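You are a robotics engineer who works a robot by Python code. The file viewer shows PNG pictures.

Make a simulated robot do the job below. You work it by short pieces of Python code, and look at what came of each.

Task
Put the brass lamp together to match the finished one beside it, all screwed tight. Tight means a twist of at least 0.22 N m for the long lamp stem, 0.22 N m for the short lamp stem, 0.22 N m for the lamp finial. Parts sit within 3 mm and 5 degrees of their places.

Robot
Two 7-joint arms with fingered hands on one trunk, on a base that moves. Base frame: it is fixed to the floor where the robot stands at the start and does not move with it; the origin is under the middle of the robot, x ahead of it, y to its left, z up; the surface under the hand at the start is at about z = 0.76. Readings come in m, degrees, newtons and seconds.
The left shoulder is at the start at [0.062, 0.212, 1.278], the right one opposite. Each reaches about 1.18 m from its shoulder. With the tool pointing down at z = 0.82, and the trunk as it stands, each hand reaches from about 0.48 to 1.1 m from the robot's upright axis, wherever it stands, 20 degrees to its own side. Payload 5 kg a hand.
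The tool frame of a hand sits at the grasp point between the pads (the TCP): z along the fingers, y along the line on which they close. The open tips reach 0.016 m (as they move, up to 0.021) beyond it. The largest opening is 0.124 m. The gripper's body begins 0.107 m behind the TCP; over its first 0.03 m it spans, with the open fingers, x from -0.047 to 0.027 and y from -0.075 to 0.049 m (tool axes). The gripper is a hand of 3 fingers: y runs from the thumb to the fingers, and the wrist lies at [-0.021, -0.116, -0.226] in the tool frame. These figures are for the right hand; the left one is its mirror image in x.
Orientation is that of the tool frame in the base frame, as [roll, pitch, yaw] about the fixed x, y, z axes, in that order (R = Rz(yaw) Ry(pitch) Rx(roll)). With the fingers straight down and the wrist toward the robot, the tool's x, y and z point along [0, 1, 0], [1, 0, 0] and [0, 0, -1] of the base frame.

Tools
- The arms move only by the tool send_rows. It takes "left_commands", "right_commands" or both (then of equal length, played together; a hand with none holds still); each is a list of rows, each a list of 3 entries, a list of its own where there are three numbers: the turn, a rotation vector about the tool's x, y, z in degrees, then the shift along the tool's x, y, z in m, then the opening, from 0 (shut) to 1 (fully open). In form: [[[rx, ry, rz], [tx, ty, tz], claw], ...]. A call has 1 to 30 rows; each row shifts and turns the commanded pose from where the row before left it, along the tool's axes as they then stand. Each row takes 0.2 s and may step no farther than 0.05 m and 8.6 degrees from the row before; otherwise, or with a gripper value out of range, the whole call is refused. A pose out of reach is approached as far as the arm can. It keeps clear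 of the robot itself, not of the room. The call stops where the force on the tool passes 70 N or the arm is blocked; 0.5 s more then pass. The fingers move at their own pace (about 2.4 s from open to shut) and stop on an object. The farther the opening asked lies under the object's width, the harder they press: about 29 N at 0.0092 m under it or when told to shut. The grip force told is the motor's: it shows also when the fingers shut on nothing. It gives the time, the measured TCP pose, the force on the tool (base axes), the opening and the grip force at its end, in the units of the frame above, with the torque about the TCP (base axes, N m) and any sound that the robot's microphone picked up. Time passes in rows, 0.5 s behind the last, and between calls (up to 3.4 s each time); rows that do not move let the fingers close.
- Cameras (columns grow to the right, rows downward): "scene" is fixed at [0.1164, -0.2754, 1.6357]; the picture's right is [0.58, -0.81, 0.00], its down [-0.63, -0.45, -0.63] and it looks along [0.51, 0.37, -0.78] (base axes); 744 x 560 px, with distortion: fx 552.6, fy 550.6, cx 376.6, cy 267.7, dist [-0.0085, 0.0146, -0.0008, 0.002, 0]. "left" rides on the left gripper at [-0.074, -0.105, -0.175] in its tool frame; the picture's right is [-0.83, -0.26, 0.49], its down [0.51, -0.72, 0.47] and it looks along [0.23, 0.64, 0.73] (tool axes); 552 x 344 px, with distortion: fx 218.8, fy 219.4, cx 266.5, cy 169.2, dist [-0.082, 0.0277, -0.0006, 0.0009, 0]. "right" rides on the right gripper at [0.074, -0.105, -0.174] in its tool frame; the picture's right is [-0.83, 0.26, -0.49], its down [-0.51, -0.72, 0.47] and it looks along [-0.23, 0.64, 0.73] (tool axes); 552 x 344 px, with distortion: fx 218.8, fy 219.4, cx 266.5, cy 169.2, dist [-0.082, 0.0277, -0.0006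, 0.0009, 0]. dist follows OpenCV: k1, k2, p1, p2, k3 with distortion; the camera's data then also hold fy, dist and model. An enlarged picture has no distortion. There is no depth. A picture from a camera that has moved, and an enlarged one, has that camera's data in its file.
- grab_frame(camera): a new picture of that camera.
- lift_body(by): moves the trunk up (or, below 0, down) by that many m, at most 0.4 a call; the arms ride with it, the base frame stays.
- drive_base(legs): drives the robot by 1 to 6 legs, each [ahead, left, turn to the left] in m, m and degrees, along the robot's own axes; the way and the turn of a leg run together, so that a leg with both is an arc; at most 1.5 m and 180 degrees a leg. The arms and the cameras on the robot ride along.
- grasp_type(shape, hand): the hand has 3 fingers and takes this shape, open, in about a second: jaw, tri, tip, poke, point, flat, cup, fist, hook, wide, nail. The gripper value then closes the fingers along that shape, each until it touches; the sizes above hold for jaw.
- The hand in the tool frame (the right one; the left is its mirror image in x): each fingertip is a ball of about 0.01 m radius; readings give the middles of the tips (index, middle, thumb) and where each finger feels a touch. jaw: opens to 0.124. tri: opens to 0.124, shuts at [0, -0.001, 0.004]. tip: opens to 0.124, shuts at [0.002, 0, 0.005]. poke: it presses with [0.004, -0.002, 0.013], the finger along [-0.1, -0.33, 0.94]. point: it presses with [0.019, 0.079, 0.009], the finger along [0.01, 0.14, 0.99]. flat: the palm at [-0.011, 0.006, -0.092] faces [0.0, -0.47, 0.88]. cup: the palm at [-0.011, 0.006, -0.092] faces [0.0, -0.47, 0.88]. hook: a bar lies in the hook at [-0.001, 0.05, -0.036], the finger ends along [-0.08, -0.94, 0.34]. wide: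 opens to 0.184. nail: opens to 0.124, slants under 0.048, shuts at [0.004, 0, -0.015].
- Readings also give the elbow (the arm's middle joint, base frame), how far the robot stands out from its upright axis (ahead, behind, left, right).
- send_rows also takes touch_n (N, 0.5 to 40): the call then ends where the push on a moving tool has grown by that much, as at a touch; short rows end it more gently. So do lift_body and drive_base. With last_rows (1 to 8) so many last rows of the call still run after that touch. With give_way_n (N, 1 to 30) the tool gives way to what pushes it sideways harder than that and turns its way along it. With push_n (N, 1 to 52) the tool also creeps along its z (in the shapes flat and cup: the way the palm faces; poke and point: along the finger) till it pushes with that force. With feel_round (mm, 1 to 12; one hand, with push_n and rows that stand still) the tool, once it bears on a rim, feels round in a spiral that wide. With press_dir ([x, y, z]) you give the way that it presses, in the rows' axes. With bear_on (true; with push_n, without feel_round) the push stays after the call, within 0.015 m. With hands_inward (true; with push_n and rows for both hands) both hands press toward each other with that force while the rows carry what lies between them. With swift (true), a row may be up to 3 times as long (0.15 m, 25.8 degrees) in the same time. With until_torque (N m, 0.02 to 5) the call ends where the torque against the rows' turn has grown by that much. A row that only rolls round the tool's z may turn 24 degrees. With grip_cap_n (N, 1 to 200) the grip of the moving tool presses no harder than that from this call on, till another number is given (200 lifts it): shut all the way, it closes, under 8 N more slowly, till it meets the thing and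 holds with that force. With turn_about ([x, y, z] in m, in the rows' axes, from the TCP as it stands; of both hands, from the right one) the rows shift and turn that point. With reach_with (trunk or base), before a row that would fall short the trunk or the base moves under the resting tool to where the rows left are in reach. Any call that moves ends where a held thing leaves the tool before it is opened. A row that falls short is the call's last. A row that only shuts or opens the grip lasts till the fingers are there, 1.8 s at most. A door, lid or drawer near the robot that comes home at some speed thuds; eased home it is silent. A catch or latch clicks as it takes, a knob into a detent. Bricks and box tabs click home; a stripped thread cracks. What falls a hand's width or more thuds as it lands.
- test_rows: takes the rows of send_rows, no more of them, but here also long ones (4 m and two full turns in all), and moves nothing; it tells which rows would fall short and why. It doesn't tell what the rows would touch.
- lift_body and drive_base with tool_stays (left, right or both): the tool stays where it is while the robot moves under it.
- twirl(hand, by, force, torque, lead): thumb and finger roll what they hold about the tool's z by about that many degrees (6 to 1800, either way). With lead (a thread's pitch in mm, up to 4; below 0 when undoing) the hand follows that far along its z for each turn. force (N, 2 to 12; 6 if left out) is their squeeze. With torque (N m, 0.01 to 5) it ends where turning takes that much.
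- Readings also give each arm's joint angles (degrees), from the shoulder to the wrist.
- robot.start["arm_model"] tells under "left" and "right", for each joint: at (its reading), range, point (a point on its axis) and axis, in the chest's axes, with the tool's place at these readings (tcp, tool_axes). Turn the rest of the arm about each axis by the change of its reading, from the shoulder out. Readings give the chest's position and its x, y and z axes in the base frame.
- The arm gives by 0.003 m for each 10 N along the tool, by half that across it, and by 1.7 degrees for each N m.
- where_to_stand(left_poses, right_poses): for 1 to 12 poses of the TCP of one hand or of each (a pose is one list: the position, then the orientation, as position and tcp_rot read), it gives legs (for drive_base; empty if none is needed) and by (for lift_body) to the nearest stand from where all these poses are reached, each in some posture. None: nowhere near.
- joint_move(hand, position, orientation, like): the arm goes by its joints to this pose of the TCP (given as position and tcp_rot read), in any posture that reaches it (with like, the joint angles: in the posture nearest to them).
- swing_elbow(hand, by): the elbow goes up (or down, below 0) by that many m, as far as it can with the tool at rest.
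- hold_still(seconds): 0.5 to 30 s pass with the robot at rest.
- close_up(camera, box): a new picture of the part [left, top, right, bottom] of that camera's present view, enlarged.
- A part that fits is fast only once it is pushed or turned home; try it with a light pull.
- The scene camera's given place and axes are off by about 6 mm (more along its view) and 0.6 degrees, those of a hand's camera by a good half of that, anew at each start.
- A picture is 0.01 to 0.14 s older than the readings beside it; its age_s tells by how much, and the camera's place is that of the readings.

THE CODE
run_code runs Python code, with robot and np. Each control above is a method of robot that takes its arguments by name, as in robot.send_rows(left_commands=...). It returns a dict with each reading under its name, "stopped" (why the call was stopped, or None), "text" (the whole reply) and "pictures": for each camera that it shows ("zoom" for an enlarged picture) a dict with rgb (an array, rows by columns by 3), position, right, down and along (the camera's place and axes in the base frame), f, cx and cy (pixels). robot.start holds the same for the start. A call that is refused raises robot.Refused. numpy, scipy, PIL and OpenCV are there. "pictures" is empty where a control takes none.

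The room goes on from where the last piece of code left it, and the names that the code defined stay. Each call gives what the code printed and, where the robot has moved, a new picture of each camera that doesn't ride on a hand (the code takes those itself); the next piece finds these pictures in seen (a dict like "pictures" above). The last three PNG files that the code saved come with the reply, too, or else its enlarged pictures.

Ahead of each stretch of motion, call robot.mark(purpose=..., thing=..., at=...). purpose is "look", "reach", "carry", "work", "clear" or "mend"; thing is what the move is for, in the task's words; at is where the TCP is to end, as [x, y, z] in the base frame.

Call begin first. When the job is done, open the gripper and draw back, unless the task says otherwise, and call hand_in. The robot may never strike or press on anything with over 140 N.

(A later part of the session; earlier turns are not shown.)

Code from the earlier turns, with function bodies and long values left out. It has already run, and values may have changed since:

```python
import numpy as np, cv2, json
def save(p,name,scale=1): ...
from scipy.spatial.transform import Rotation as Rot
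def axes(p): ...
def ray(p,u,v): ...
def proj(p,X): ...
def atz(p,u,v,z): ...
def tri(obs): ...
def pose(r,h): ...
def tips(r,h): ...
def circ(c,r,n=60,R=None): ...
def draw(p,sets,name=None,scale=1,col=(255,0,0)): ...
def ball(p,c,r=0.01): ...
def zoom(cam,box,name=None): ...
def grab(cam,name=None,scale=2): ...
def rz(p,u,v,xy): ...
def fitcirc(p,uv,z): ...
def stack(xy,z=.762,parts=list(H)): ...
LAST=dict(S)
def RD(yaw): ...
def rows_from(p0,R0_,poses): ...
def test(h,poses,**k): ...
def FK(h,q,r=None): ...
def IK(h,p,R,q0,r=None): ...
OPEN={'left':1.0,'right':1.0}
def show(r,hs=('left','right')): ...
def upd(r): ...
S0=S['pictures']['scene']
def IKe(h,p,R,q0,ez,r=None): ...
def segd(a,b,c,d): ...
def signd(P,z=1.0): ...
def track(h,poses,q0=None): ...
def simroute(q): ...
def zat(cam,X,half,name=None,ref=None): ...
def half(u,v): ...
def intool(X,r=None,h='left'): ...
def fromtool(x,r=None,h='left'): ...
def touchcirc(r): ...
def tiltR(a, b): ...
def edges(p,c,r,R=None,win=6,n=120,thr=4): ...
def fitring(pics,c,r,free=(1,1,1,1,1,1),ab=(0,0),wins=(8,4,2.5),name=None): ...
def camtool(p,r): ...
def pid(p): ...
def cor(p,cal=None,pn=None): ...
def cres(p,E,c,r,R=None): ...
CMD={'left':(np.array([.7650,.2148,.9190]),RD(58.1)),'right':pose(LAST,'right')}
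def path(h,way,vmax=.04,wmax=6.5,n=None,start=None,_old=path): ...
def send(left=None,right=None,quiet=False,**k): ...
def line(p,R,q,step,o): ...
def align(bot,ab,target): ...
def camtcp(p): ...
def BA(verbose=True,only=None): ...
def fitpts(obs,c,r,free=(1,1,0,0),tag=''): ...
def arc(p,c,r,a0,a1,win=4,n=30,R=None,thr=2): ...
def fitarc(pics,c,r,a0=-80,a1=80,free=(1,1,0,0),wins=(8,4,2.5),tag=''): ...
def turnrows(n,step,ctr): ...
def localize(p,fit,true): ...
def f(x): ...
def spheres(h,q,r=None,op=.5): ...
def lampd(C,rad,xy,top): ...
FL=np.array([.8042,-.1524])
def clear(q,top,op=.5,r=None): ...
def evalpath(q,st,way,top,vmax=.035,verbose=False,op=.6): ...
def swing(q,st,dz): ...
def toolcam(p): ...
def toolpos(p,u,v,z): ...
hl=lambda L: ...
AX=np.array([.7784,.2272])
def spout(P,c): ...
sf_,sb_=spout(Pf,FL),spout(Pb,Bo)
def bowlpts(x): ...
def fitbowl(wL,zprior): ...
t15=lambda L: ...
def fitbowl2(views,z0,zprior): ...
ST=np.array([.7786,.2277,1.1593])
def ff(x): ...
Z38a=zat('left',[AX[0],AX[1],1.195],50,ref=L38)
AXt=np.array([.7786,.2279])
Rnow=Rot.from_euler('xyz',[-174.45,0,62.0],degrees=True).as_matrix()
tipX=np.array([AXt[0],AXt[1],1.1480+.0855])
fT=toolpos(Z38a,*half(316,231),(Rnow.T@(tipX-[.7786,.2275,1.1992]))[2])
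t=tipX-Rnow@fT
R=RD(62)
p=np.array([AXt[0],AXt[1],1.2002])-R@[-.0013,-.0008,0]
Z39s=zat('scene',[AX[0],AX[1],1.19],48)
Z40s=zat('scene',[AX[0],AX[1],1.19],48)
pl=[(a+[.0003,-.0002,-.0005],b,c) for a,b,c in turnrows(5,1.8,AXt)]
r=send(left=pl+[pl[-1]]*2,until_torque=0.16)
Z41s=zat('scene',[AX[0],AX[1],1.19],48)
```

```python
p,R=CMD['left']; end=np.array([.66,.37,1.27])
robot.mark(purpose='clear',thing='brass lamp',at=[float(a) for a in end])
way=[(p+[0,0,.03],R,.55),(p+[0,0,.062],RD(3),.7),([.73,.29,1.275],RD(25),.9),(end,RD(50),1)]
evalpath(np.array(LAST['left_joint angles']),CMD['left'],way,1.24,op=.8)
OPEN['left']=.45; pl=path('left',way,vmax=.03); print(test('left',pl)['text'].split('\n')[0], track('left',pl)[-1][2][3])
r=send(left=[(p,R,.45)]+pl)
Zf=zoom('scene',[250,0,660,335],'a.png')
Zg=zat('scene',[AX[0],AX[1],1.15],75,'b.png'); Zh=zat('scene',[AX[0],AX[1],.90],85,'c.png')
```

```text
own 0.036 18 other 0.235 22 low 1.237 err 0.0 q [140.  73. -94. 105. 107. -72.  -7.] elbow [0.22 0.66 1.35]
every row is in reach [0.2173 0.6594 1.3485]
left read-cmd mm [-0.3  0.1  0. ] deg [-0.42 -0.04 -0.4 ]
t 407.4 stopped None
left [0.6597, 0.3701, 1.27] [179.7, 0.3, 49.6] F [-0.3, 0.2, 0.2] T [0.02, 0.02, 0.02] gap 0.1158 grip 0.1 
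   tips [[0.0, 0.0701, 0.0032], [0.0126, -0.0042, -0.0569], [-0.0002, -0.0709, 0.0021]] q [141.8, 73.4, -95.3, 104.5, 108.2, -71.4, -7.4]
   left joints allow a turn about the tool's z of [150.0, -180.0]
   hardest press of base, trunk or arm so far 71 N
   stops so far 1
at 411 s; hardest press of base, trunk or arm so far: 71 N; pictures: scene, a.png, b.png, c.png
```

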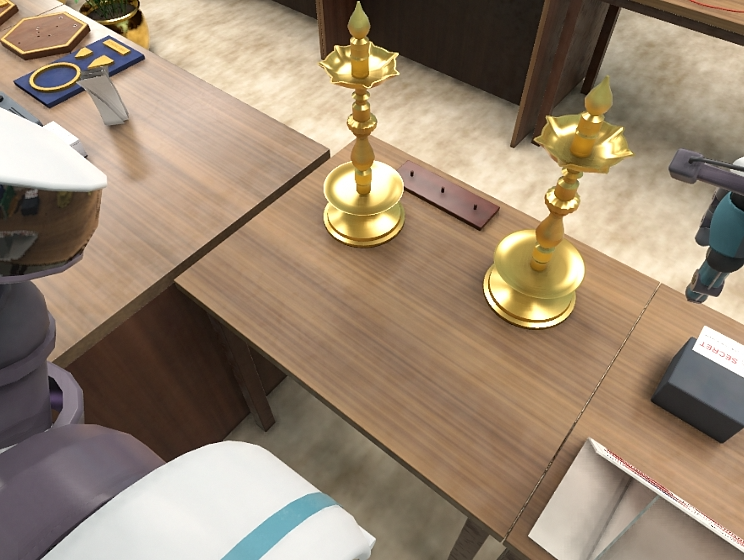

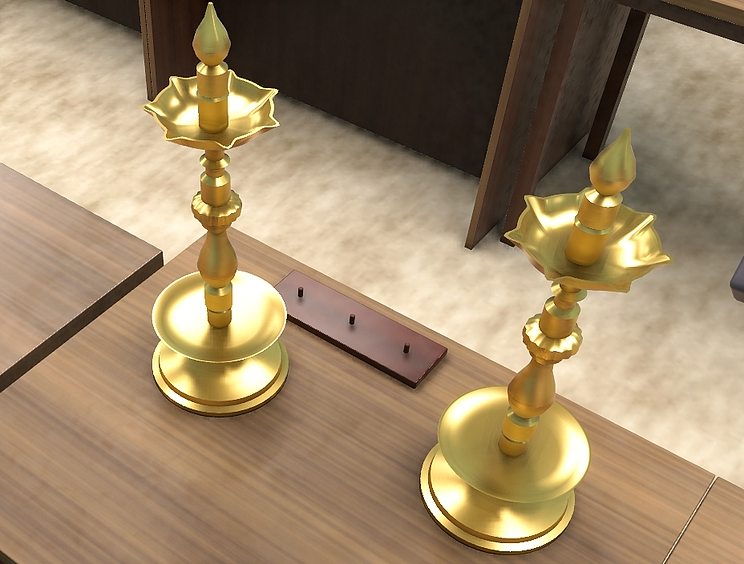

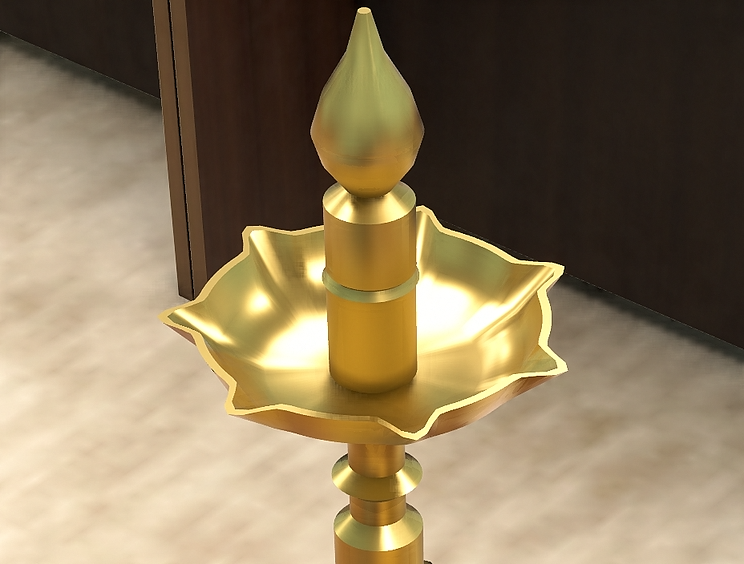

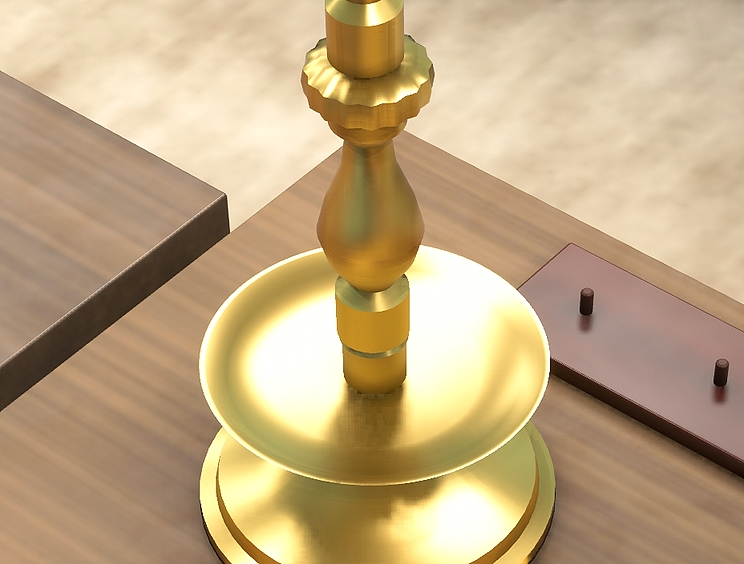

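```python
for nm,z,r_,ax in(('long shoulder',.897,.017,[.7782,.2267]),('short shoulder',1.0488,.016,[.7784,.2272]),('bowl lip',1.145,.0162,[.7783,.2279]),('finial shoulder',1.172,.015,[.7785,.2278])):
    a=fitarc([zat('scene',[*ax,z],35)],[*ax,z],r_,-50,50,free=(0,0,1,0),wins=(6,3),tag='mine '+nm)
    b=fitarc([zat('scene',[*FL,z],35)],[*FL,z],r_,-50,50,free=(0,0,1,0),wins=(6,3),tag='model '+nm); print('  diff mm',round((a[2]-b[2])*1000,1))
P=[atz(cor(Zg),*uv,1.1298) for uv in[(160,317),(225,411),(418,439),(568,369),(564,266),(424,205),(244,227)]]; print('spouts',spout(P,[.7783,.2279]),'model',sf_)
Zs=zoom('scene',[500,400,744,560],'a.png'); Sn=grab('scene')
for a,b in(((520.75,542.5),(528,535.5)),((581.25,441.25),(589,437))): print(atz(cor(Sn),*b,.761)-atz(cor(S0),*a,.761))
```

```text
mine long shoulder [0.7782 0.2267 0.897  0.017 ] med 0.13 30
model long shoulder [ 0.8042 -0.1524  0.897   0.017 ] med 0.02 30
  diff mm 0.0
mine short shoulder [0.7784 0.2272 1.0484 0.016 ] med 0.18 30
model short shoulder [ 0.8042 -0.1524  1.0492  0.016 ] med 0.04 30
  diff mm -0.8
mine bowl lip [0.7783 0.2279 1.1446 0.0162] med 0.08 30
model bowl lip [ 0.8042 -0.1524  1.1454  0.0162] med 0.05 30
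  diff mm -0.8
mine finial shoulder [0.7785 0.2278 1.1712 0.015 ] med 0.11 30
model finial shoulder [ 0.8042 -0.1524  1.1727  0.015 ] med 0.1 30
  diff mm -1.5
spouts (np.float64(22.560481975228594), np.float64(0.9966603916094039)) model (np.float64(21.149514522901296), np.float64(0.9988365446512748))
[ 0.0147 -0.0044  0.    ]
[ 0.014  -0.0074  0.    ]
at 421 s; hardest press of base, trunk or arm so far: 71 N; pictures: a.png
```

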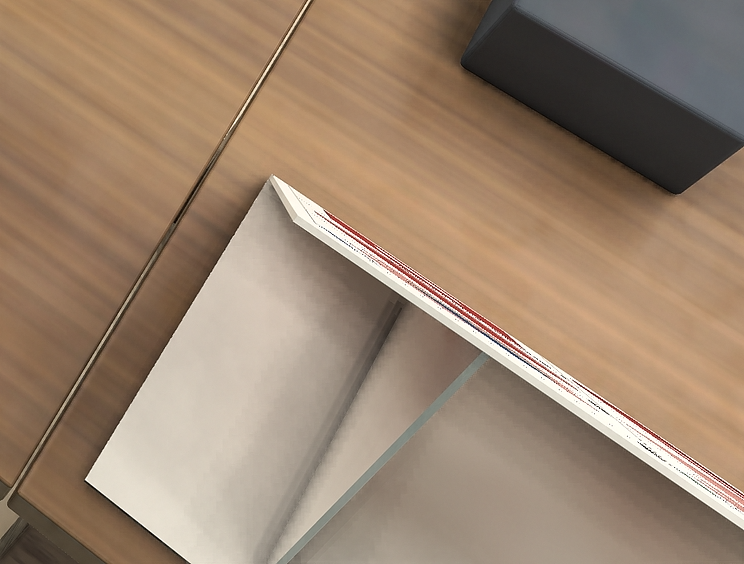

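Request:
hand_in()

```text
Handed in.
```

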